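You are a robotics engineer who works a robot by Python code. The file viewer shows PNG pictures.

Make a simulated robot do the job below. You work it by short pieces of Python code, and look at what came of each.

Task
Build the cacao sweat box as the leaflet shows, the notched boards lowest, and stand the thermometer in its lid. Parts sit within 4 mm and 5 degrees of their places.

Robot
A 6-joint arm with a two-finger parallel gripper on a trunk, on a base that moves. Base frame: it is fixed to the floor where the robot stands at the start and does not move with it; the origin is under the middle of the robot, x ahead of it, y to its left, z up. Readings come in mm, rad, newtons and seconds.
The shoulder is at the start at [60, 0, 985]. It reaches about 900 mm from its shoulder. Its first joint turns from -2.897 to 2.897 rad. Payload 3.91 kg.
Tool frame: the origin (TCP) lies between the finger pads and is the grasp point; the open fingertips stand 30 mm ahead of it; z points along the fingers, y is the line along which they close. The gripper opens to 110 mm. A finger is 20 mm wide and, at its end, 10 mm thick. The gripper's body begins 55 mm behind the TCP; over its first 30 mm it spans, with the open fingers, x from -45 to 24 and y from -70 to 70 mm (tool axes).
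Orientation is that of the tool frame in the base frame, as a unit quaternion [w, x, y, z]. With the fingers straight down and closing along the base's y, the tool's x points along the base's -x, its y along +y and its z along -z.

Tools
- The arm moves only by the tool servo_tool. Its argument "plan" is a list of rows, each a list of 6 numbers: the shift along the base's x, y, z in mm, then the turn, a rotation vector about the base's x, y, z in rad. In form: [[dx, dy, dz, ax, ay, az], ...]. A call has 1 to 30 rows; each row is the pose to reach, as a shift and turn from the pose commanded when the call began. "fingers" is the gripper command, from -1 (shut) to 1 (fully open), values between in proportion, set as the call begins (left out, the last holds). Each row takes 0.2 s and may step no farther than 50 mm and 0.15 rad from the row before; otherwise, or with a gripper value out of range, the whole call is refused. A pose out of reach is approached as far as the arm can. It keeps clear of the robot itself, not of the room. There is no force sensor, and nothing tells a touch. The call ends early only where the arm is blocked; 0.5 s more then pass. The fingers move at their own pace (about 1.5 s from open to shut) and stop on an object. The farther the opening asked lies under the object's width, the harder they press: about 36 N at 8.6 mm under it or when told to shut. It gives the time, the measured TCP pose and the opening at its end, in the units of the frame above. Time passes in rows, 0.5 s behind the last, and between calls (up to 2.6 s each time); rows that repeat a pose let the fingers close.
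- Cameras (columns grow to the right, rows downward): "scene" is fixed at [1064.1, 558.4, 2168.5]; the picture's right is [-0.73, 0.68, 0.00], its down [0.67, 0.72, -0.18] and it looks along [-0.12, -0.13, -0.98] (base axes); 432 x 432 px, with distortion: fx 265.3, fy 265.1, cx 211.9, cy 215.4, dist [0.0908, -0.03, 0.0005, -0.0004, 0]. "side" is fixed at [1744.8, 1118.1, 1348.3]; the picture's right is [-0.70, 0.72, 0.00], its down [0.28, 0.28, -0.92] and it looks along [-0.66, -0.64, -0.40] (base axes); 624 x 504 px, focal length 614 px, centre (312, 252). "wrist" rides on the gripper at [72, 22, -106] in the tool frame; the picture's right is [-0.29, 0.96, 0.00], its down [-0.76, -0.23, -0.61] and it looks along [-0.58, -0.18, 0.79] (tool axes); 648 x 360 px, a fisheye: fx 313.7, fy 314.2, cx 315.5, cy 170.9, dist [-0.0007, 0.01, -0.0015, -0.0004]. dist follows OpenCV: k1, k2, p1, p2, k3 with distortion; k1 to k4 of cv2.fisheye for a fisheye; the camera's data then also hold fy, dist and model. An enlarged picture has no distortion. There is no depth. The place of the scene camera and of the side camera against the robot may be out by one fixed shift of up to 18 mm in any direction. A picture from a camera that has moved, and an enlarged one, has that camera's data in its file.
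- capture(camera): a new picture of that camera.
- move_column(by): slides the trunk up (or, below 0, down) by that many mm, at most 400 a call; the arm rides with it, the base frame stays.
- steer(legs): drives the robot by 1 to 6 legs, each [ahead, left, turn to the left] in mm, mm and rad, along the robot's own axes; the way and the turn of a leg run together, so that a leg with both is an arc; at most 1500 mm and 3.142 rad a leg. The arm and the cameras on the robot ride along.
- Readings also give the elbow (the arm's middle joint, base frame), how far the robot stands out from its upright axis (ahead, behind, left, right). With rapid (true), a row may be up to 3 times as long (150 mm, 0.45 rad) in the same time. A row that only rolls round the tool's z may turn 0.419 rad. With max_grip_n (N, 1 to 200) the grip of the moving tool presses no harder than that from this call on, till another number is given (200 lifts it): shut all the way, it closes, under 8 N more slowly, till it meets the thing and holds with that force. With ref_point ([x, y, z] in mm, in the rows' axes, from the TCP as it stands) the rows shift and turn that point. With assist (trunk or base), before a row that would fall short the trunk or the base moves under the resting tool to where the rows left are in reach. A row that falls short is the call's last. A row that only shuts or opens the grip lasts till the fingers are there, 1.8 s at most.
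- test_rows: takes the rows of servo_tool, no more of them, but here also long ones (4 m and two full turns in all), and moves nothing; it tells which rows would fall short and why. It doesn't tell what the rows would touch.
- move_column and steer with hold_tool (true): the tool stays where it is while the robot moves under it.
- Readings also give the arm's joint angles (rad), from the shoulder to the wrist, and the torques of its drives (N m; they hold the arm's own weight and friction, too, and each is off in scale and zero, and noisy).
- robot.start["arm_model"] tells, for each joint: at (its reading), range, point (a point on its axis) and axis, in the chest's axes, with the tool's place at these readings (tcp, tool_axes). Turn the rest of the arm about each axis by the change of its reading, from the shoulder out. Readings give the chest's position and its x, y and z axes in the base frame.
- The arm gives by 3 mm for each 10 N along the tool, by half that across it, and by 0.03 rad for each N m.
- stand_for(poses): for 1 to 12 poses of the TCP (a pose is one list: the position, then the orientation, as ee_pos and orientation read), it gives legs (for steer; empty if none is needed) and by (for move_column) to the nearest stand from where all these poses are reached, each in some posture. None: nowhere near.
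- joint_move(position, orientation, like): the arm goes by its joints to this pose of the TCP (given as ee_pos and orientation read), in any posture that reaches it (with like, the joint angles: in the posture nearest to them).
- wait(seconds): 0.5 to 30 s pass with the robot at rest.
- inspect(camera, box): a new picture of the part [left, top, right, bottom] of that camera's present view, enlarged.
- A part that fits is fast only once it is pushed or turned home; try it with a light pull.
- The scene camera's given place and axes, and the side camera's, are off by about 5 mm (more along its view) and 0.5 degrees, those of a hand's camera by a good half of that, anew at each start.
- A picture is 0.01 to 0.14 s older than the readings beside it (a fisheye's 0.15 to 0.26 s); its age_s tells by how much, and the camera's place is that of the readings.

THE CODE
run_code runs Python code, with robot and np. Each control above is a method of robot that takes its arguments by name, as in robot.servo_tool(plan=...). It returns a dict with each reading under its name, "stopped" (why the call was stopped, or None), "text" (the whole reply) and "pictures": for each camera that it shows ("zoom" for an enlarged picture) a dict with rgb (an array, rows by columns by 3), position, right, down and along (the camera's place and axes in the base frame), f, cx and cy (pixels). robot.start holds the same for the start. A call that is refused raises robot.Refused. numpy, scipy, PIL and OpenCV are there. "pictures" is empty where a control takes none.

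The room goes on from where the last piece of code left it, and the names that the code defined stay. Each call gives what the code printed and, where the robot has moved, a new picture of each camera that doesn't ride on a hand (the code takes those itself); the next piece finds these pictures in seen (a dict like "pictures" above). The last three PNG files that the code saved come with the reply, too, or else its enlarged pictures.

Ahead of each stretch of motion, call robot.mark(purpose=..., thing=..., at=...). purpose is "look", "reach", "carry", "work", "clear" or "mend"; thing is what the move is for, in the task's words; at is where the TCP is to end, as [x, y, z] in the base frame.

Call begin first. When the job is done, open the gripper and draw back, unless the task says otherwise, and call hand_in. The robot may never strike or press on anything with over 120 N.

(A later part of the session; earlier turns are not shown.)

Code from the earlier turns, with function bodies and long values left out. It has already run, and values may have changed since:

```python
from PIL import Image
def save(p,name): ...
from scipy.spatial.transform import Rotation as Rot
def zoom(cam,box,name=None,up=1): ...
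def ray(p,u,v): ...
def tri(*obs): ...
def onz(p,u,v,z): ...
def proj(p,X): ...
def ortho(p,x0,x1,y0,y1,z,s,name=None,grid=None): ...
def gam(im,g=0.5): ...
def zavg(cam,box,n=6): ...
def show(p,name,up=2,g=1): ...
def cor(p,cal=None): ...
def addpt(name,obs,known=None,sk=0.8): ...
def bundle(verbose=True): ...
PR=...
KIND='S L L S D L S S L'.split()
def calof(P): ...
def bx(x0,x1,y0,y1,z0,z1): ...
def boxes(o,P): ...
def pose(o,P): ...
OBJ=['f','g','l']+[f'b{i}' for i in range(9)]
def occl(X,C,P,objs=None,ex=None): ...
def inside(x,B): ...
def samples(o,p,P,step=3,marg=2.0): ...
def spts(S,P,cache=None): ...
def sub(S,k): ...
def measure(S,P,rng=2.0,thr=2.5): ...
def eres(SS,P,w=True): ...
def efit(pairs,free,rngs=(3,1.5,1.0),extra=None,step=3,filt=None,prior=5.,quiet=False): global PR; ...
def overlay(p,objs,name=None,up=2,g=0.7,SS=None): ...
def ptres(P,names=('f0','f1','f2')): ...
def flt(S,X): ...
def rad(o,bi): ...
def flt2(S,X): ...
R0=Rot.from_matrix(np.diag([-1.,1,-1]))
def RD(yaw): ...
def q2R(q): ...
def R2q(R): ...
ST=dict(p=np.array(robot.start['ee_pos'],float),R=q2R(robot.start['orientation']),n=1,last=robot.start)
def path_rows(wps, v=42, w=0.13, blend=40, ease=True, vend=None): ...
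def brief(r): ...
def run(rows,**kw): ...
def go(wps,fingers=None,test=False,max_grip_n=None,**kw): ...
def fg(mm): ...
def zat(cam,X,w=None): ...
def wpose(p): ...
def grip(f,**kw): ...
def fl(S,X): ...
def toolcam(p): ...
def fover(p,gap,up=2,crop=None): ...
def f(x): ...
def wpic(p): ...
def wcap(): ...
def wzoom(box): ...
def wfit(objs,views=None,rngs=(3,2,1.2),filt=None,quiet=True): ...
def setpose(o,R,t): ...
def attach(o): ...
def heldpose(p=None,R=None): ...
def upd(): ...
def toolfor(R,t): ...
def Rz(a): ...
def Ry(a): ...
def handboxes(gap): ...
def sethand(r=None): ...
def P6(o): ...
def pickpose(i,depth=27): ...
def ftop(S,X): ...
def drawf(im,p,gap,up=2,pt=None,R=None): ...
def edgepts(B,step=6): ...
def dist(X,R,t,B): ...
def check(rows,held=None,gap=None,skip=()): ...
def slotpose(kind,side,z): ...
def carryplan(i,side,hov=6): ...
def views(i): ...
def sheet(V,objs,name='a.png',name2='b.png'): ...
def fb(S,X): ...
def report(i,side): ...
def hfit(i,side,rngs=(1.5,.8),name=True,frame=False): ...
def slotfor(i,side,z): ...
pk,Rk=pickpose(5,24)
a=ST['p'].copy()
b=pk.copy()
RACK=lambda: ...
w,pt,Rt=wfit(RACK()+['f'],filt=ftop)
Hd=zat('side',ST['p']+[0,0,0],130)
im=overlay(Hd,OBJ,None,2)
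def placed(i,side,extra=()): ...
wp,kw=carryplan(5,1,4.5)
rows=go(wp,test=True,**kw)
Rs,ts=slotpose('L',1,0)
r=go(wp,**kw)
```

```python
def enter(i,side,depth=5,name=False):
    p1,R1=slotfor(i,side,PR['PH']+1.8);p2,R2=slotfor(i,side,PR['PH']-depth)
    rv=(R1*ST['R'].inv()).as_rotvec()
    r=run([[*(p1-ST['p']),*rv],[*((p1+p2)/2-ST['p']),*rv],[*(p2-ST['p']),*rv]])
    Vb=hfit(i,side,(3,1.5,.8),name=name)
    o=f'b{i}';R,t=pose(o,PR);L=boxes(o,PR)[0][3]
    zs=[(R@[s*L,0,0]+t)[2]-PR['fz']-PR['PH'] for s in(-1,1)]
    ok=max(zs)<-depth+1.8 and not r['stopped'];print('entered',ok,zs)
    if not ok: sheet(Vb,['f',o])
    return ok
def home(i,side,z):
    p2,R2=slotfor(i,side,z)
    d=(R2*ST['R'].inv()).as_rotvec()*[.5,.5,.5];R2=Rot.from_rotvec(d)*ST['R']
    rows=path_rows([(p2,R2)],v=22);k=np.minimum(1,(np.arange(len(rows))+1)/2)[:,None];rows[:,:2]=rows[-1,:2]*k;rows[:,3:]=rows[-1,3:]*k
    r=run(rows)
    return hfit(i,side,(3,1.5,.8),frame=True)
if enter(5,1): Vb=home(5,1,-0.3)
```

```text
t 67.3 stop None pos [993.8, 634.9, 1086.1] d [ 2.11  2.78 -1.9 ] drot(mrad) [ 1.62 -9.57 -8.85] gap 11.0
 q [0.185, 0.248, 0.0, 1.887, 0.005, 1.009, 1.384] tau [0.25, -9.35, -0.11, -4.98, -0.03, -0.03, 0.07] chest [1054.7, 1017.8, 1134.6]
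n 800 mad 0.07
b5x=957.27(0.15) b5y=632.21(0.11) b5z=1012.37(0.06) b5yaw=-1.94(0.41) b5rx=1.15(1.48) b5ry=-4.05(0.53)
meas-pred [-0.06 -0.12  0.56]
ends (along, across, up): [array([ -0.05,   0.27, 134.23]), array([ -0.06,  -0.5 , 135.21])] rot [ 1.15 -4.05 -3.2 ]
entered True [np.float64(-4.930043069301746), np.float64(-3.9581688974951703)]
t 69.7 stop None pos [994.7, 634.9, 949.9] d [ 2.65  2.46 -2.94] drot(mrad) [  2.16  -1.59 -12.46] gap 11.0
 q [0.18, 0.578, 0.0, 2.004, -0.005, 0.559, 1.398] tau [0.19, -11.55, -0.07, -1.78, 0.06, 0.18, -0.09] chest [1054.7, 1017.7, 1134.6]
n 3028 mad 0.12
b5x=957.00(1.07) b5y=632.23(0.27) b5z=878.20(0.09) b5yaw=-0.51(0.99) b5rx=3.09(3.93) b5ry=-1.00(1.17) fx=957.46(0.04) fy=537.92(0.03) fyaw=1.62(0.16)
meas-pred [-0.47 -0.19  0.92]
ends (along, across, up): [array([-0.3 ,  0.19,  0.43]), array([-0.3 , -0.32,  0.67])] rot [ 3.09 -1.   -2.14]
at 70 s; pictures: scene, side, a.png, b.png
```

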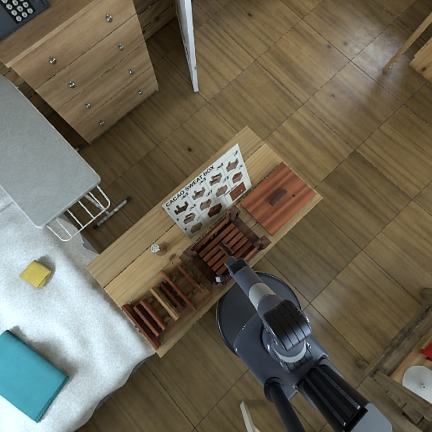

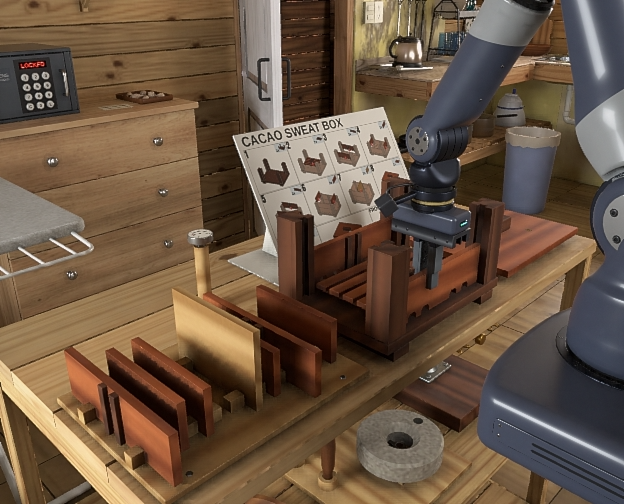

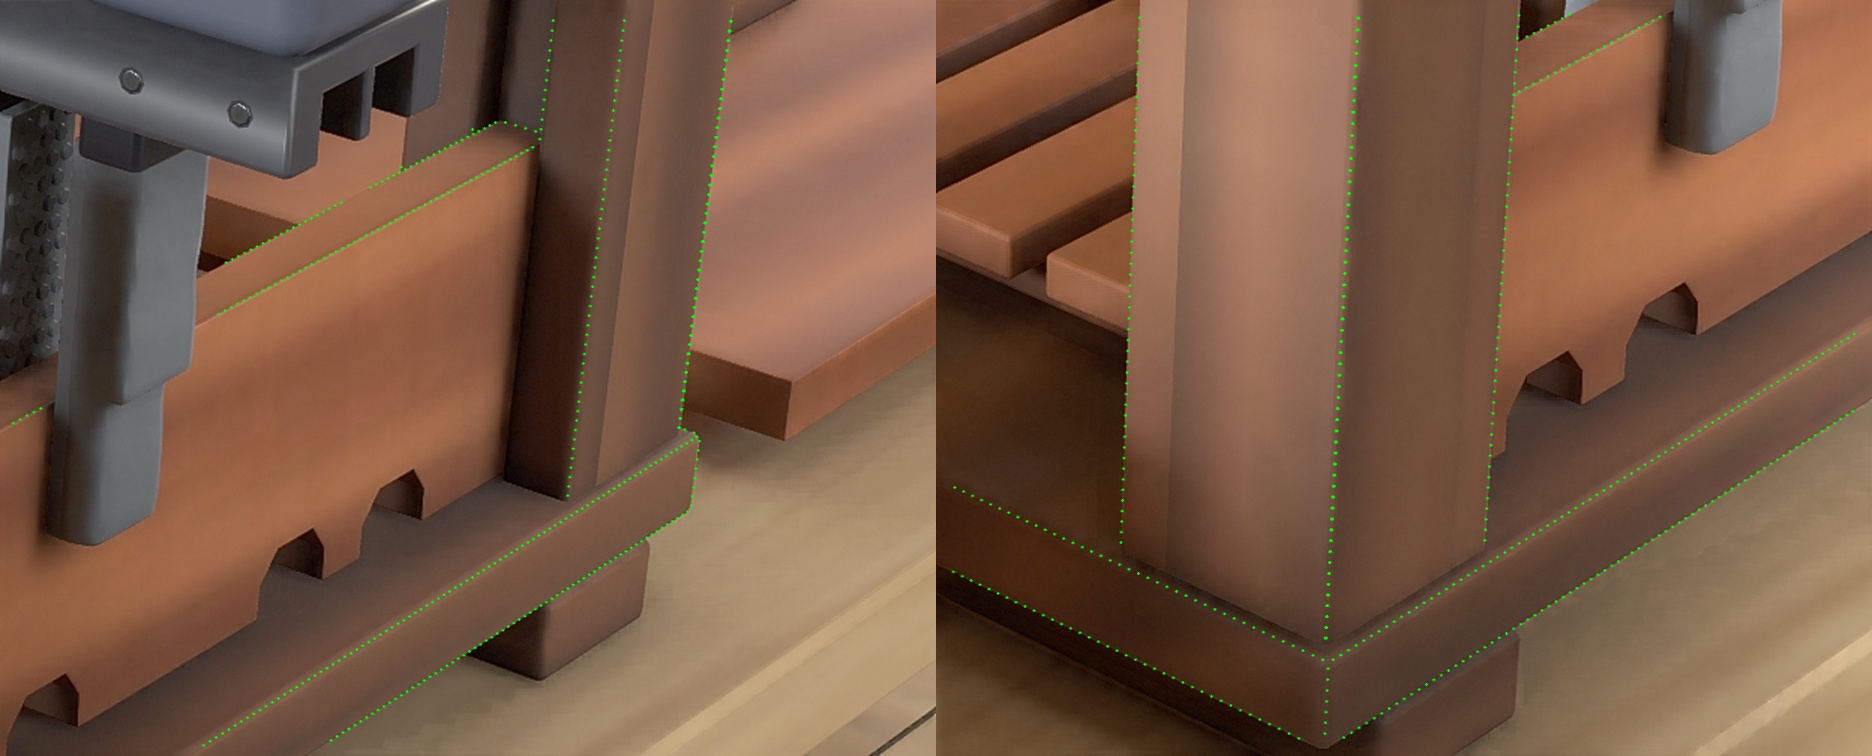

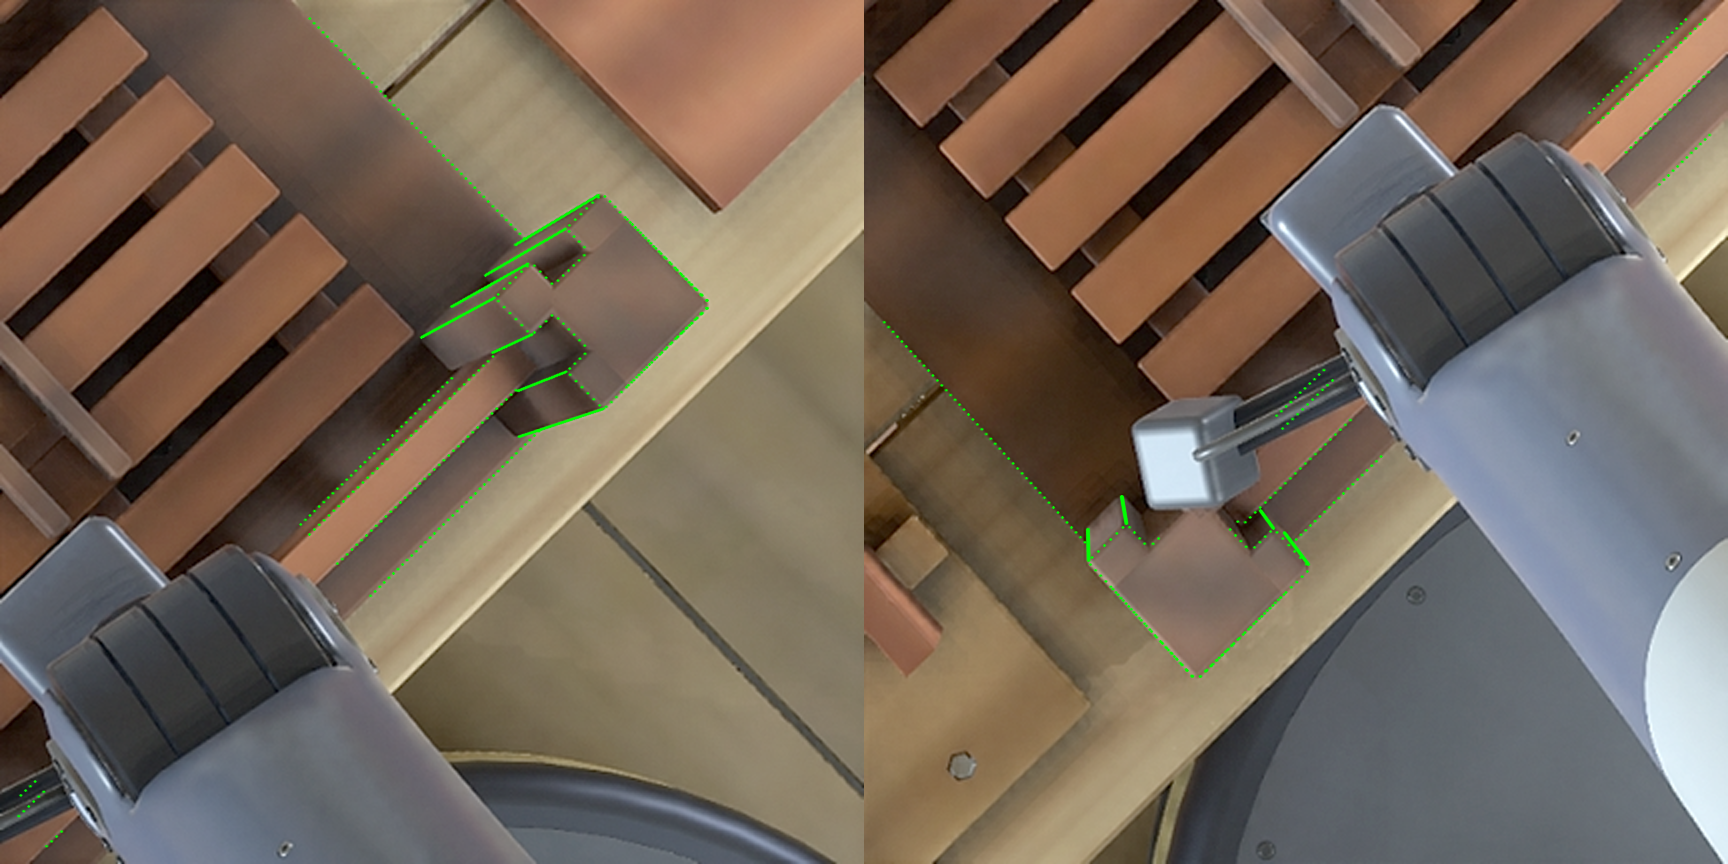

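```python
def pickpose(i,depth=27,off=None):
    R,t=pose(f'b{i}',PR);k=KIND[i];H=PR['DH'] if k=='D' else PR['BH']
    off=(34 if k=='L' else 0) if off is None else off
    return t+R@[off,0,H-depth+30],Rot.from_matrix(R@Rz(-np.pi))*R0
def reachplan(pk,Rk,hov,za=1085,zb=1085):
    a=ST['p'].copy();a[2]=max(za,a[2]+50);b=pk.copy();b[2]=zb
    return [(a,ST['R']),(b,Rk),(pk+[0,0,hov],Rk)],dict(blend=[55,50])
def lookpick(Hw=130):
    w,pt,Rt=wfit(RACK()+['f'],filt=ftop);overlay(w,OBJ,'a.png',2)
    Hd=zat('side',ST['p']+[0,0,0],Hw);im=overlay(Hd,OBJ,None,2)
    Image.fromarray(drawf(im,Hd,ST['last']['finger_gap'],2,pt,Rt)).save('b.png');return pt
robot.mark(purpose='clear',thing='notched long board',at=[float(x) for x in ST['p']+[0,0,120]])
r=grip(fg(24))
pk,Rk=pickpose(3,24,33);wp,kw=reachplan(pk,Rk,46)
rows=go(wp,test=True,**kw);check(rows,None,24)
```

```text
t 70.5 stop None pos [994.8, 635.4, 948.9] d [ 2.75  2.96 -3.94] drot(mrad) [  4.16  -1.59 -12.47] gap 24.0
 q [0.178, 0.581, 0.0, 2.002, -0.005, 0.559, 1.398] tau [0.61, -12.33, -0.11, -2.4, -0.03, 0.14, 0.04] chest [1054.7, 1017.7, 1134.6]
19 every row is in reach
0:z969 h6b5 | 1:z1000 h6b5 | 2:z1041 h37b5 | 3:z1078 h61f | 4:z1085 h47f | 5:z1085 h38f | 6:z1085 h38f | 7:z1085 h38f | 8:z1085 h38f | 9:z1085 h38f | 10:z1085 h45f | 11:z1085 h62f | 12:z1085 h83f | 13:z1085 h98b4 | 14:z1082 h87b4 | 15:z1051 h52b4 | 16:z1012 h16b4 | 17:z986 h9b4 | 18:z974 h6b4
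at 71 s; pictures: scene, side
```

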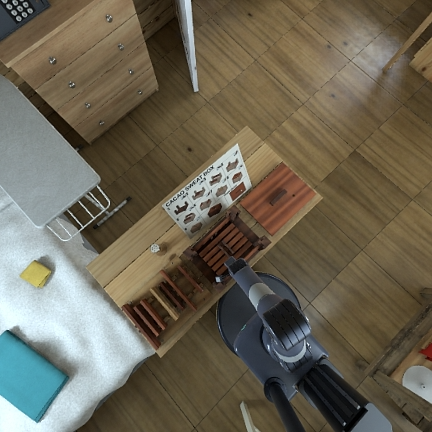

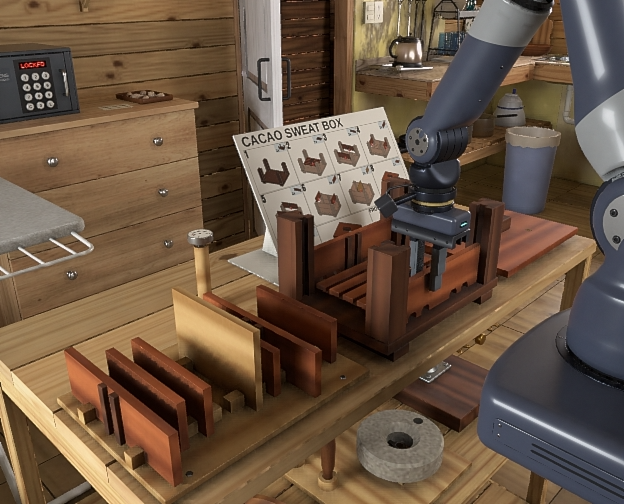

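```python
robot.mark(purpose='reach',thing='notched short board',at=[float(x) for x in pk])
r=go(wp,**kw)
pt=lookpick();Vb=placed(5,1)
```

```text
t 75.4 stop None pos [1287.2, 559.5, 970.5] d [ 3.85  2.94 -3.01] drot(mrad) [ 1.41  1.41 -8.87] gap 24.0
 q [-0.529, 0.754, 0.0, 1.538, 0.0, 0.85, 0.532] tau [-0.39, -16.44, -0.12, -3.83, -0.03, 0.15, 0.14] chest [1055.5, 1016.5, 1134.2]
wrist fit mad 0.24 tcp-cmd [-1.5   0.01 -1.68] rot [-0.53 -1.3  -3.76]
n 1088 mad 0.11
b5x=956.69(0.16) b5y=632.64(0.13) b5z=878.26(0.06) b5yaw=-1.83(0.73) b5rx=-0.45(1.95) b5ry=0.16(0.96)
ends (along, across, up): [array([-0.61,  0.76,  0.62]), array([-0.61, -0.07,  0.59])] rot [-0.45  0.16 -3.45]
at 75 s; pictures: scene, side, a.png, b.png
```

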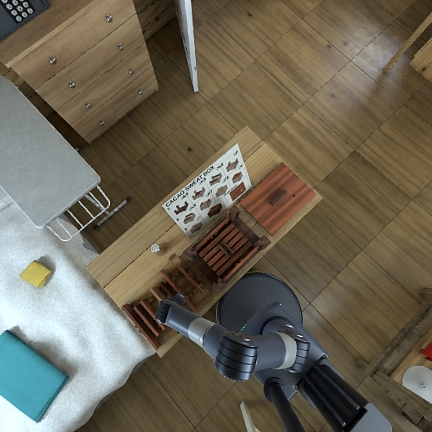

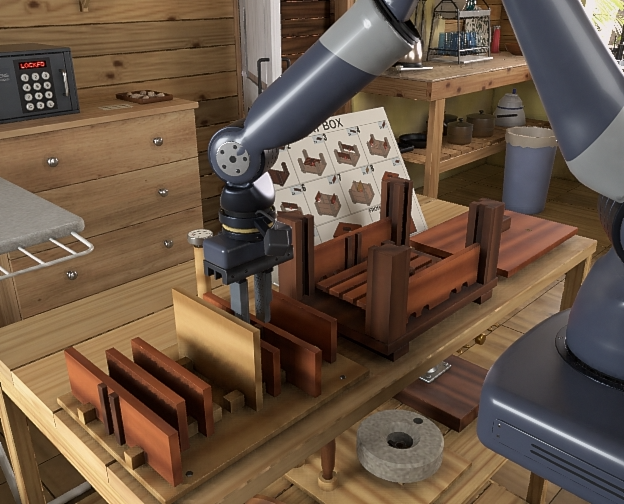

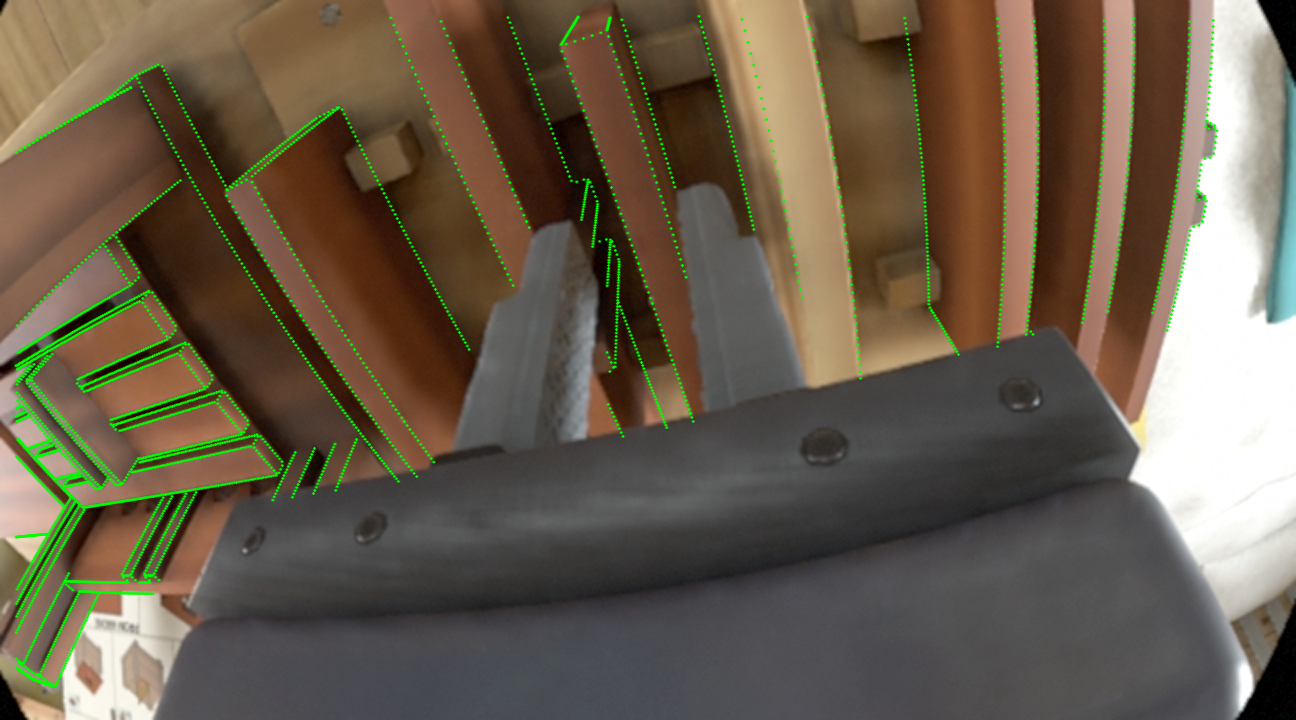

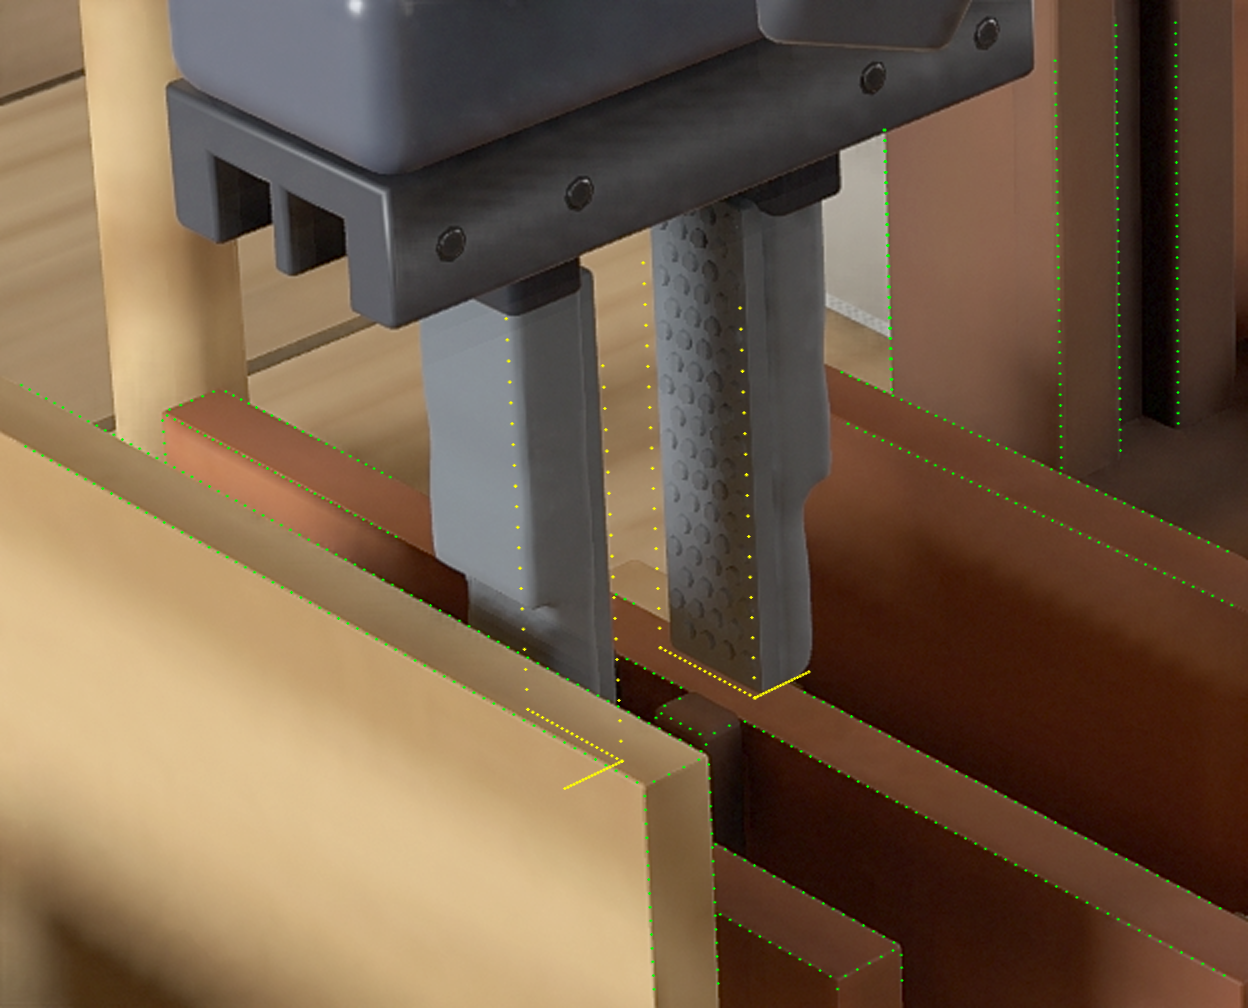

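```python
ST['p']=ST['p']+[-.4,0,-.5]
r=go([(pk+[.6,0,.7],Rk)],v=22)
r=grip(-1);attach('b3')
wp,kw=carryplan(3,-1,4.5);rows=go(wp,test=True,**kw);check(rows,'b3')
```

```text
t 76.6 stop None pos [1287.4, 560.3, 924.4] d [ 3.45  3.74 -3.81] drot(mrad) [ 2.82  2.83 -8.87] gap 24.0
 q [-0.532, 0.852, 0.0, 1.543, 0.0, 0.75, 0.536] tau [0.15, -17.62, -0.05, -3.52, -0.03, 0.02, 0.11] chest [1055.6, 1016.3, 1134.2]
t 77.4 stop None pos [1287.8, 560.2, 924.8] d [ 3.85  3.64 -3.41] drot(mrad) [ 2.82  2.83 -8.87] gap 11.1
 q [-0.532, 0.852, 0.0, 1.541, 0.0, 0.752, 0.536] tau [0.06, -17.29, -0.17, -3.28, -0.06, -0.04, 0.12] chest [1055.5, 1016.4, 1134.2]
19 every row is in reach
0:z943 h10b2 o18b2 | 1:z974 h10b2 o18b2 | 2:z1014 h15b4 o18b2 | 3:z1053 h31b4 o25b4 | 4:z1093 h69b4 o33b4 | 5:z1128 h107b4 o67b4 | 6:z1138 h139b4 o102b4 | 7:z1137 h117f o83f | 8:z1136 h101f o53f | 9:z1136 h97f o43f | 10:z1135 h96f o42f | 11:z1134 h96f o43f | 12:z1134 h101f o62f | 13:z1133 h121f o96f | 14:z1132 h105f o72f | 15:z1132 h91f o44f | 16:z1129 h88f o36f | 17:z1110 h70f o17f | 18:z1097 h59f o5f
at 77 s; pictures: scene, side
```

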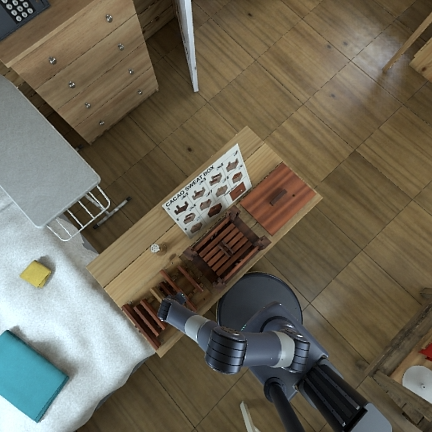

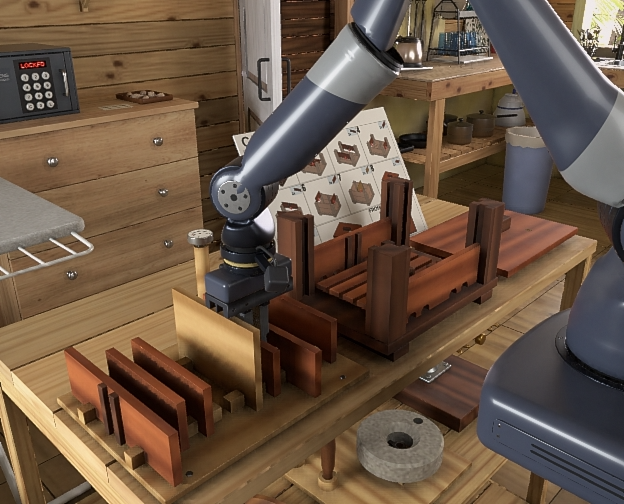

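```python
robot.mark(purpose='carry',thing='notched short board',at=[float(x) for x in slotfor(3,-1,0)[0]])
r=go(wp,**kw)
Vb=hfit(3,-1,(3,1.5,.8),frame=True)
```

```text
t 82.3 stop None pos [828.4, 573.5, 1096.1] d [ 4.52  2.8  -1.22] drot(mrad) [  2.83   2.83 -10.11] gap 11.1
 q [0.529, 0.51, 0.0, 1.487, -0.003, 1.147, -0.524] tau [-0.33, -14.53, -0.17, -5.31, -0.07, 0.07, 0.13] chest [1054.7, 1017.1, 1134.1]
n 2999 mad 0.10
b3x=825.81(0.12) b3y=537.56(0.08) b3z=1021.56(0.04) b3yaw=1568.38(1.01) b3rx=0.37(0.71) b3ry=1.34(1.85) fx=957.34(0.05) fy=538.12(0.08) fyaw=2.69(0.55)
meas-pred [ 2.47 -0.13  0.24]
ends (along, across, up): [array([ -0.2 ,  -2.18, 143.88]), array([ -0.2 ,  -3.  , 143.94])] rot [ 1.34 -0.37 -5.1 ]
at 82 s; pictures: scene, side, a.png, b.png
```

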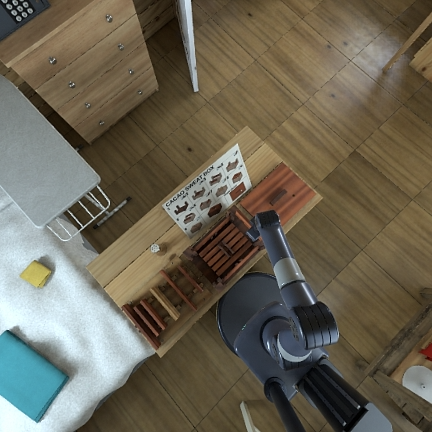

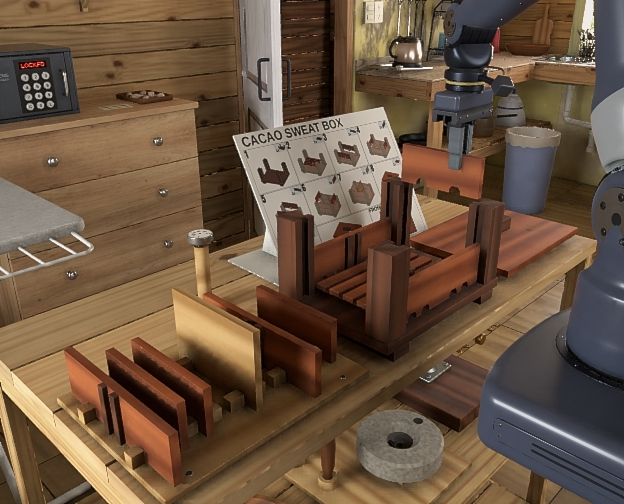

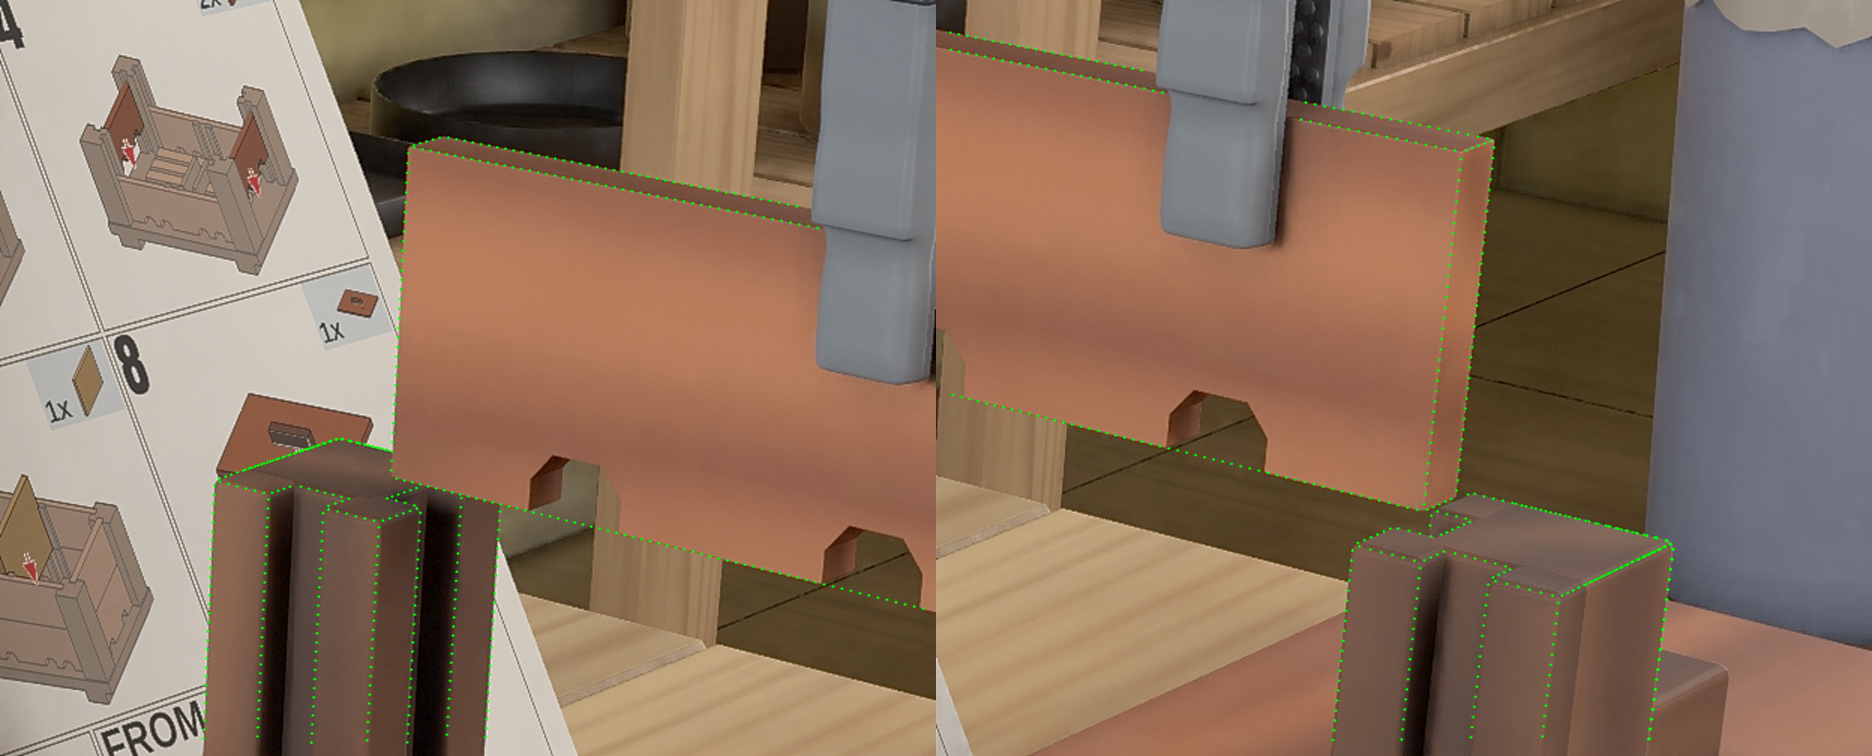

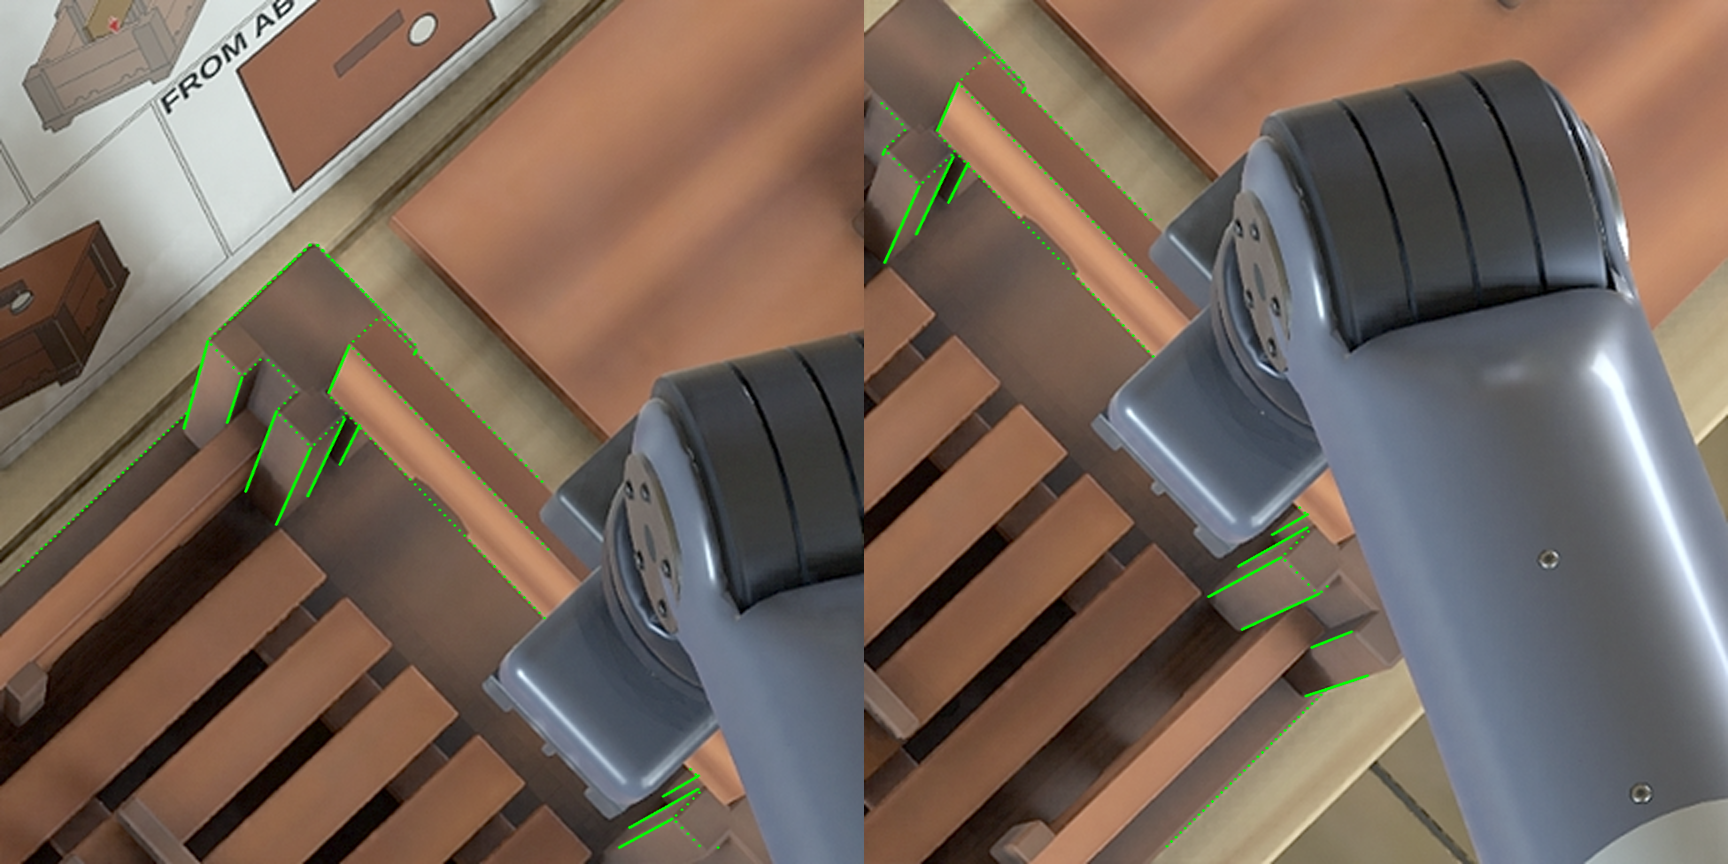

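```python
def across(i,side):
    o=f'b{i}';R,t=pose(o,PR);Rs,ts=slotpose(KIND[i],side,0);L=boxes(o,PR)[0][3]
    e=np.array([(R@[s*L,0,0]+t-ts)@Rs for s in(-1,1)]);return abs(e[:,1]).max(),abs(e[:,0].mean())
r=go([slotfor(3,-1,PR['PH']+2.6)],v=10)
Vb=hfit(3,-1,(2,.8),name=False)
a,b=across(3,-1)
if a<1.1 and b<1.3:
    if enter(3,-1): Vb=home(3,-1,0)
else: sheet(Vb,['f','b3'])
```

```text
t 82.9 stop None pos [825.2, 574.3, 1093.6] d [ 4.17  3.39 -1.56] drot(mrad) [ 4.61  2.76 -5.31] gap 11.1
 q [0.536, 0.518, 0.0, 1.484, -0.003, 1.143, -0.539] tau [-0.58, -14.71, -0.07, -5.47, -0.1, 0.1, 0.08] chest [1054.5, 1017.1, 1134.1]
n 860 mad 0.06
b3x=822.69(0.12) b3y=537.61(0.08) b3z=1018.91(0.04) b3yaw=1570.37(1.01) b3rx=0.99(0.71) b3ry=0.65(1.83)
meas-pred [-0.53 -0.16 -0.5 ]
ends (along, across, up): [array([ -0.15,   0.78, 141.18]), array([ -0.15,   0.28, 141.34])] rot [ 0.65 -0.99 -3.12]
t 83.8 stop None pos [824.9, 574.7, 1084.8] d [ 3.5   3.56 -3.23] drot(mrad) [ 5.59  3.42 -8.42] gap 11.1
 q [0.536, 0.529, 0.0, 1.496, -0.005, 1.122, -0.538] tau [0.61, -14.74, -0.05, -5.15, 0.0, -0.01, 0.04] chest [1054.6, 1017.1, 1134.1]
n 811 mad 0.06
b3x=823.56(0.12) b3y=537.89(0.08) b3z=1010.88(0.05) b3yaw=1577.43(1.09) b3rx=3.17(0.78) b3ry=0.67(1.97)
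meas-pred [ 0.34  0.13 -0.93]
ends (along, across, up): [array([  0.13,  -0.66, 132.98]), array([  0.13,  -0.02, 133.49])] rot [ 0.66 -3.17  3.95]
entered True [np.float64(-6.18748555247214), np.float64(-5.678009381595416)]
t 86.1 stop None pos [824.5, 573.4, 951.1] d [ 3.35  2.14 -3.59] drot(mrad) [ 7.18  3.74 -6.45] gap 11.1
 q [0.534, 0.771, 0.0, 1.59, -0.005, 0.784, -0.536] tau [-0.44, -16.93, -0.01, -3.62, -0.1, 0.0, 0.14] chest [1054.6, 1017.0, 1134.1]
n 3179 mad 0.13
b3x=822.66(0.18) b3y=537.88(5.00) b3z=878.25(0.12) b3yaw=1576.47(5.50) b3rx=2.22(2.80) b3ry=-3.06(3.38) fx=957.39(0.06) fy=537.94(0.04) fyaw=1.57(0.16)
meas-pred [-0.6  -0.01  0.65]
ends (along, across, up): [array([0.15, 0.28, 0.42]), array([0.15, 0.94, 0.77])] rot [-3.07 -2.21  4.1 ]
at 86 s; pictures: scene, side, a.png, b.png
```

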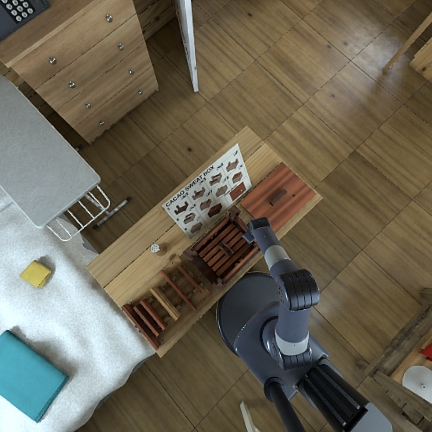

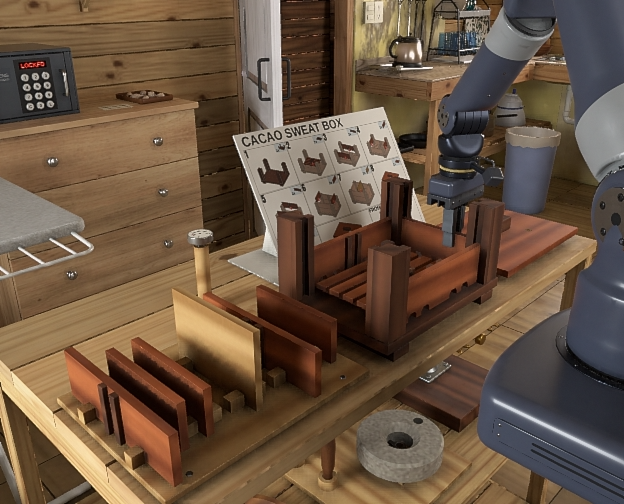

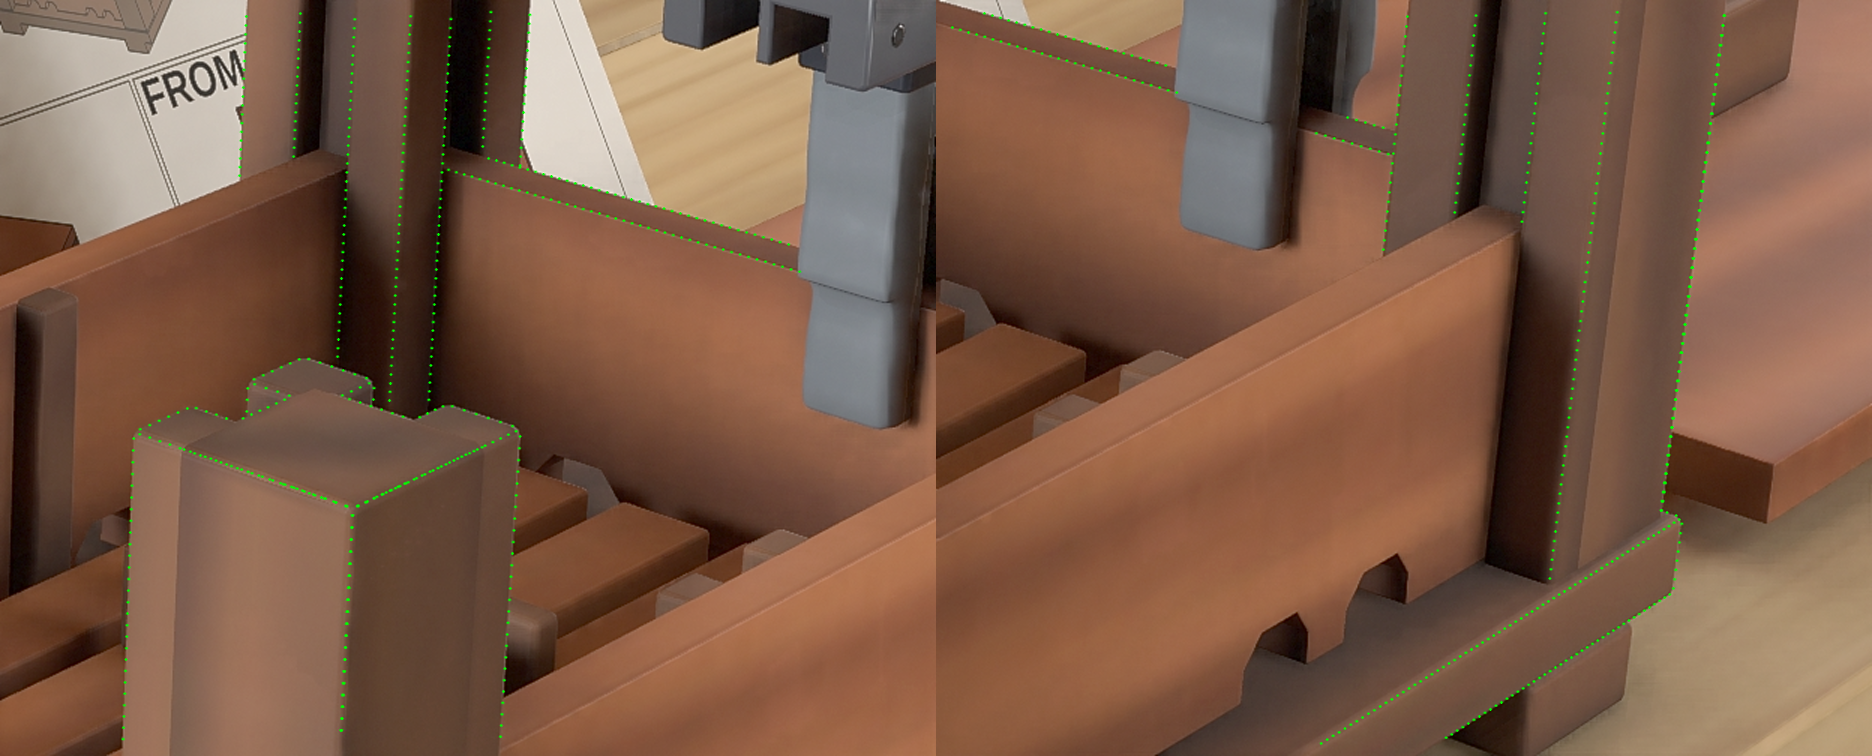

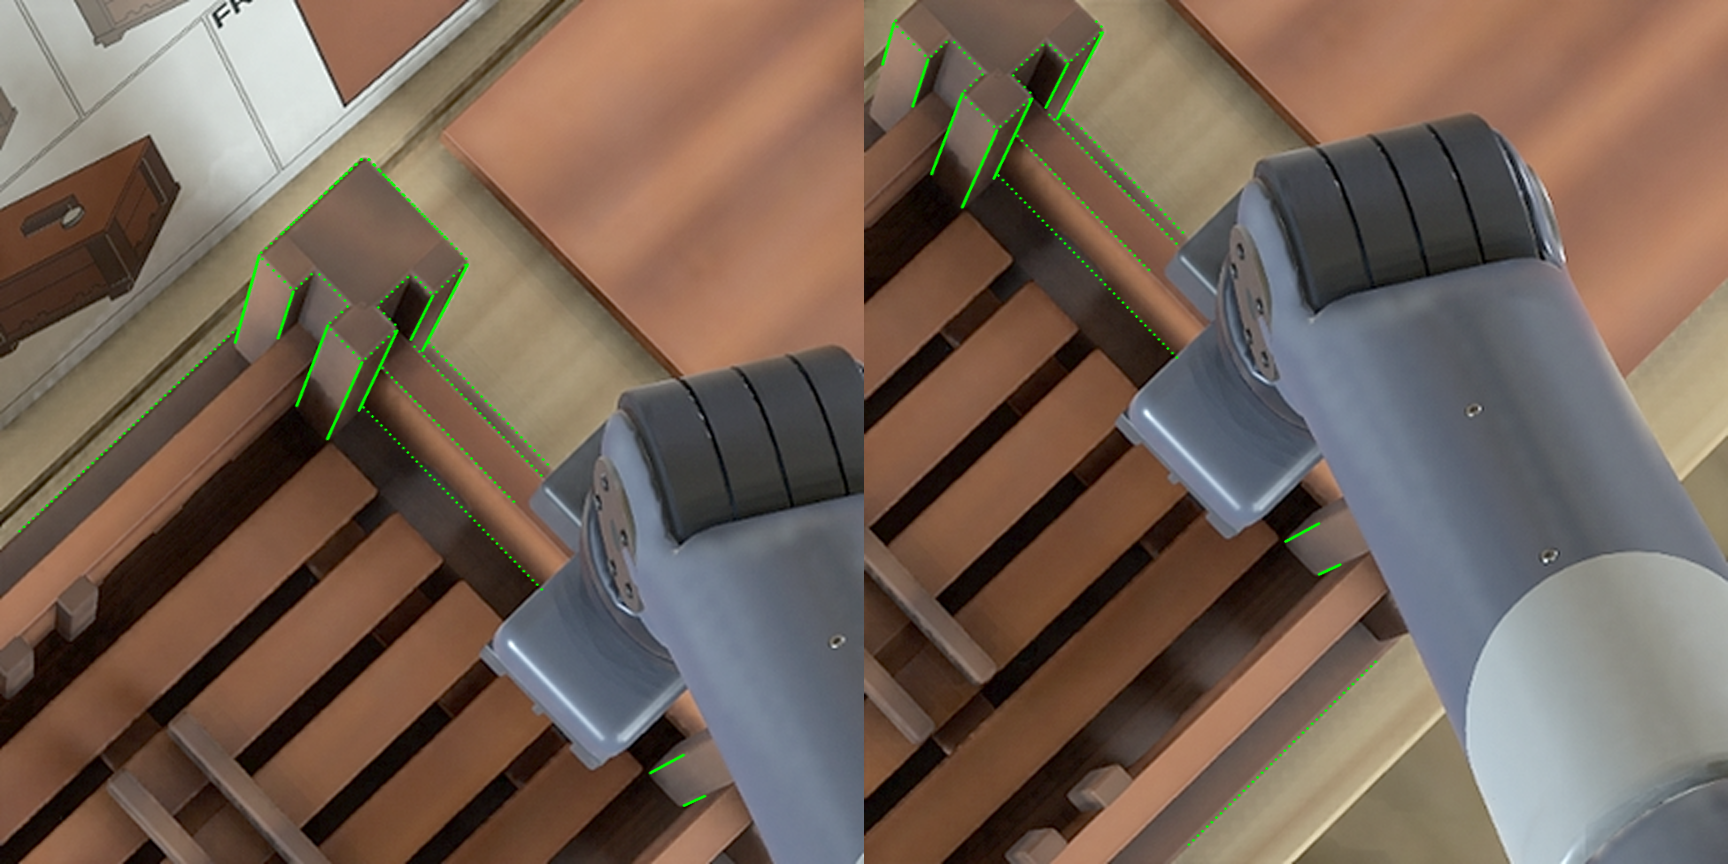

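```python
def okpath(wp,kw,held=None,gap=None):
    rows=path_rows(wp,**kw);t=robot.test_rows(plan=rows.tolist())['text'];print(len(rows),t);check(rows,held,gap);assert 'every row is in reach' in t
pk,Rk=pickpose(7,27,33);wp,kw=reachplan(pk,Rk,36,1035,1040)
okpath(wp,kw,None,25)
```

```text
20 every row is in reach
0:z970 h5b3 | 1:z1002 h6b3 | 2:z1031 h27f | 3:z1036 h30f | 4:z1036 h45f | 5:z1036 h72b5 | 6:z1037 h50f | 7:z1037 h35f | 8:z1037 h35f | 9:z1038 h36f | 10:z1038 h39f | 11:z1038 h62f | 12:z1039 h55b4 | 13:z1039 h39b4 | 14:z1039 h39b4 | 15:z1040 h40b4 | 16:z1032 h55b4 | 17:z999 h48b7 | 18:z973 h23b7 | 19:z961 h11b7
at 86 s; pictures: scene, side
```

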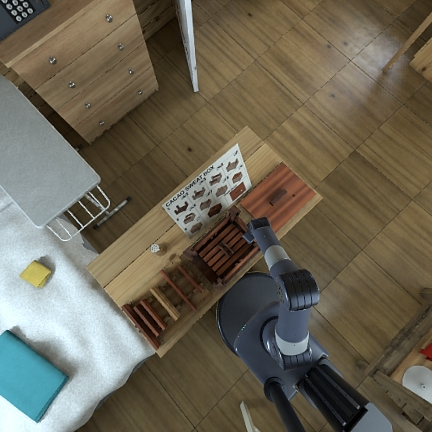

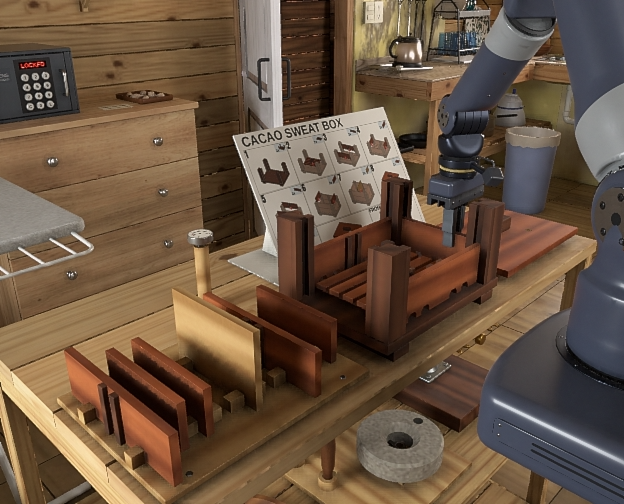

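```python
robot.mark(purpose='clear',thing='notched short board',at=[float(x) for x in ST['p']+[0,0,80]])
r=grip(fg(25))
robot.mark(purpose='reach',thing='notched short board',at=[float(x) for x in pk])
r=go(wp,**kw)
pt=lookpick();Vb=placed(3,-1)
```

```text
t 86.7 stop None pos [823.9, 573.6, 951.3] d [ 2.75  2.34 -3.39] drot(mrad) [ 4.38 -1.93 -7.86] gap 25.1
 q [0.539, 0.771, 0.0, 1.59, 0.007, 0.782, -0.55] tau [-0.15, -15.77, -0.03, -3.78, -0.03, 0.13, 0.12] chest [1054.5, 1017.0, 1134.1]
t 91.8 stop None pos [1434.3, 558.2, 958.9] d [ 3.85  1.48 -1.81] drot(mrad) [ 8.49  0.   -9.51] gap 25.1
 q [-0.761, 0.96, 0.0, 1.169, 0.005, 1.014, 0.763] tau [0.51, -20.48, -0.23, -4.65, -0.02, 0.0, 0.05] chest [1056.3, 1017.0, 1134.6]
wrist fit mad 0.25 tcp-cmd [-1.12 -0.07  1.02] rot [ 2.36 -4.04 -2.94]
n 643 mad 0.03
b3x=823.70(0.50) b3y=537.89(5.00) b3z=877.93(0.06) b3yaw=1574.37(1.70) b3rx=0.03(1.35) b3ry=-8.02(7.18)
ends (along, across, up): [array([ 0.15, -0.59,  0.28]), array([ 0.15, -0.26,  0.28])] rot [-8.02 -0.01  2.01]
at 92 s; pictures: scene, side, a.png, b.png
```

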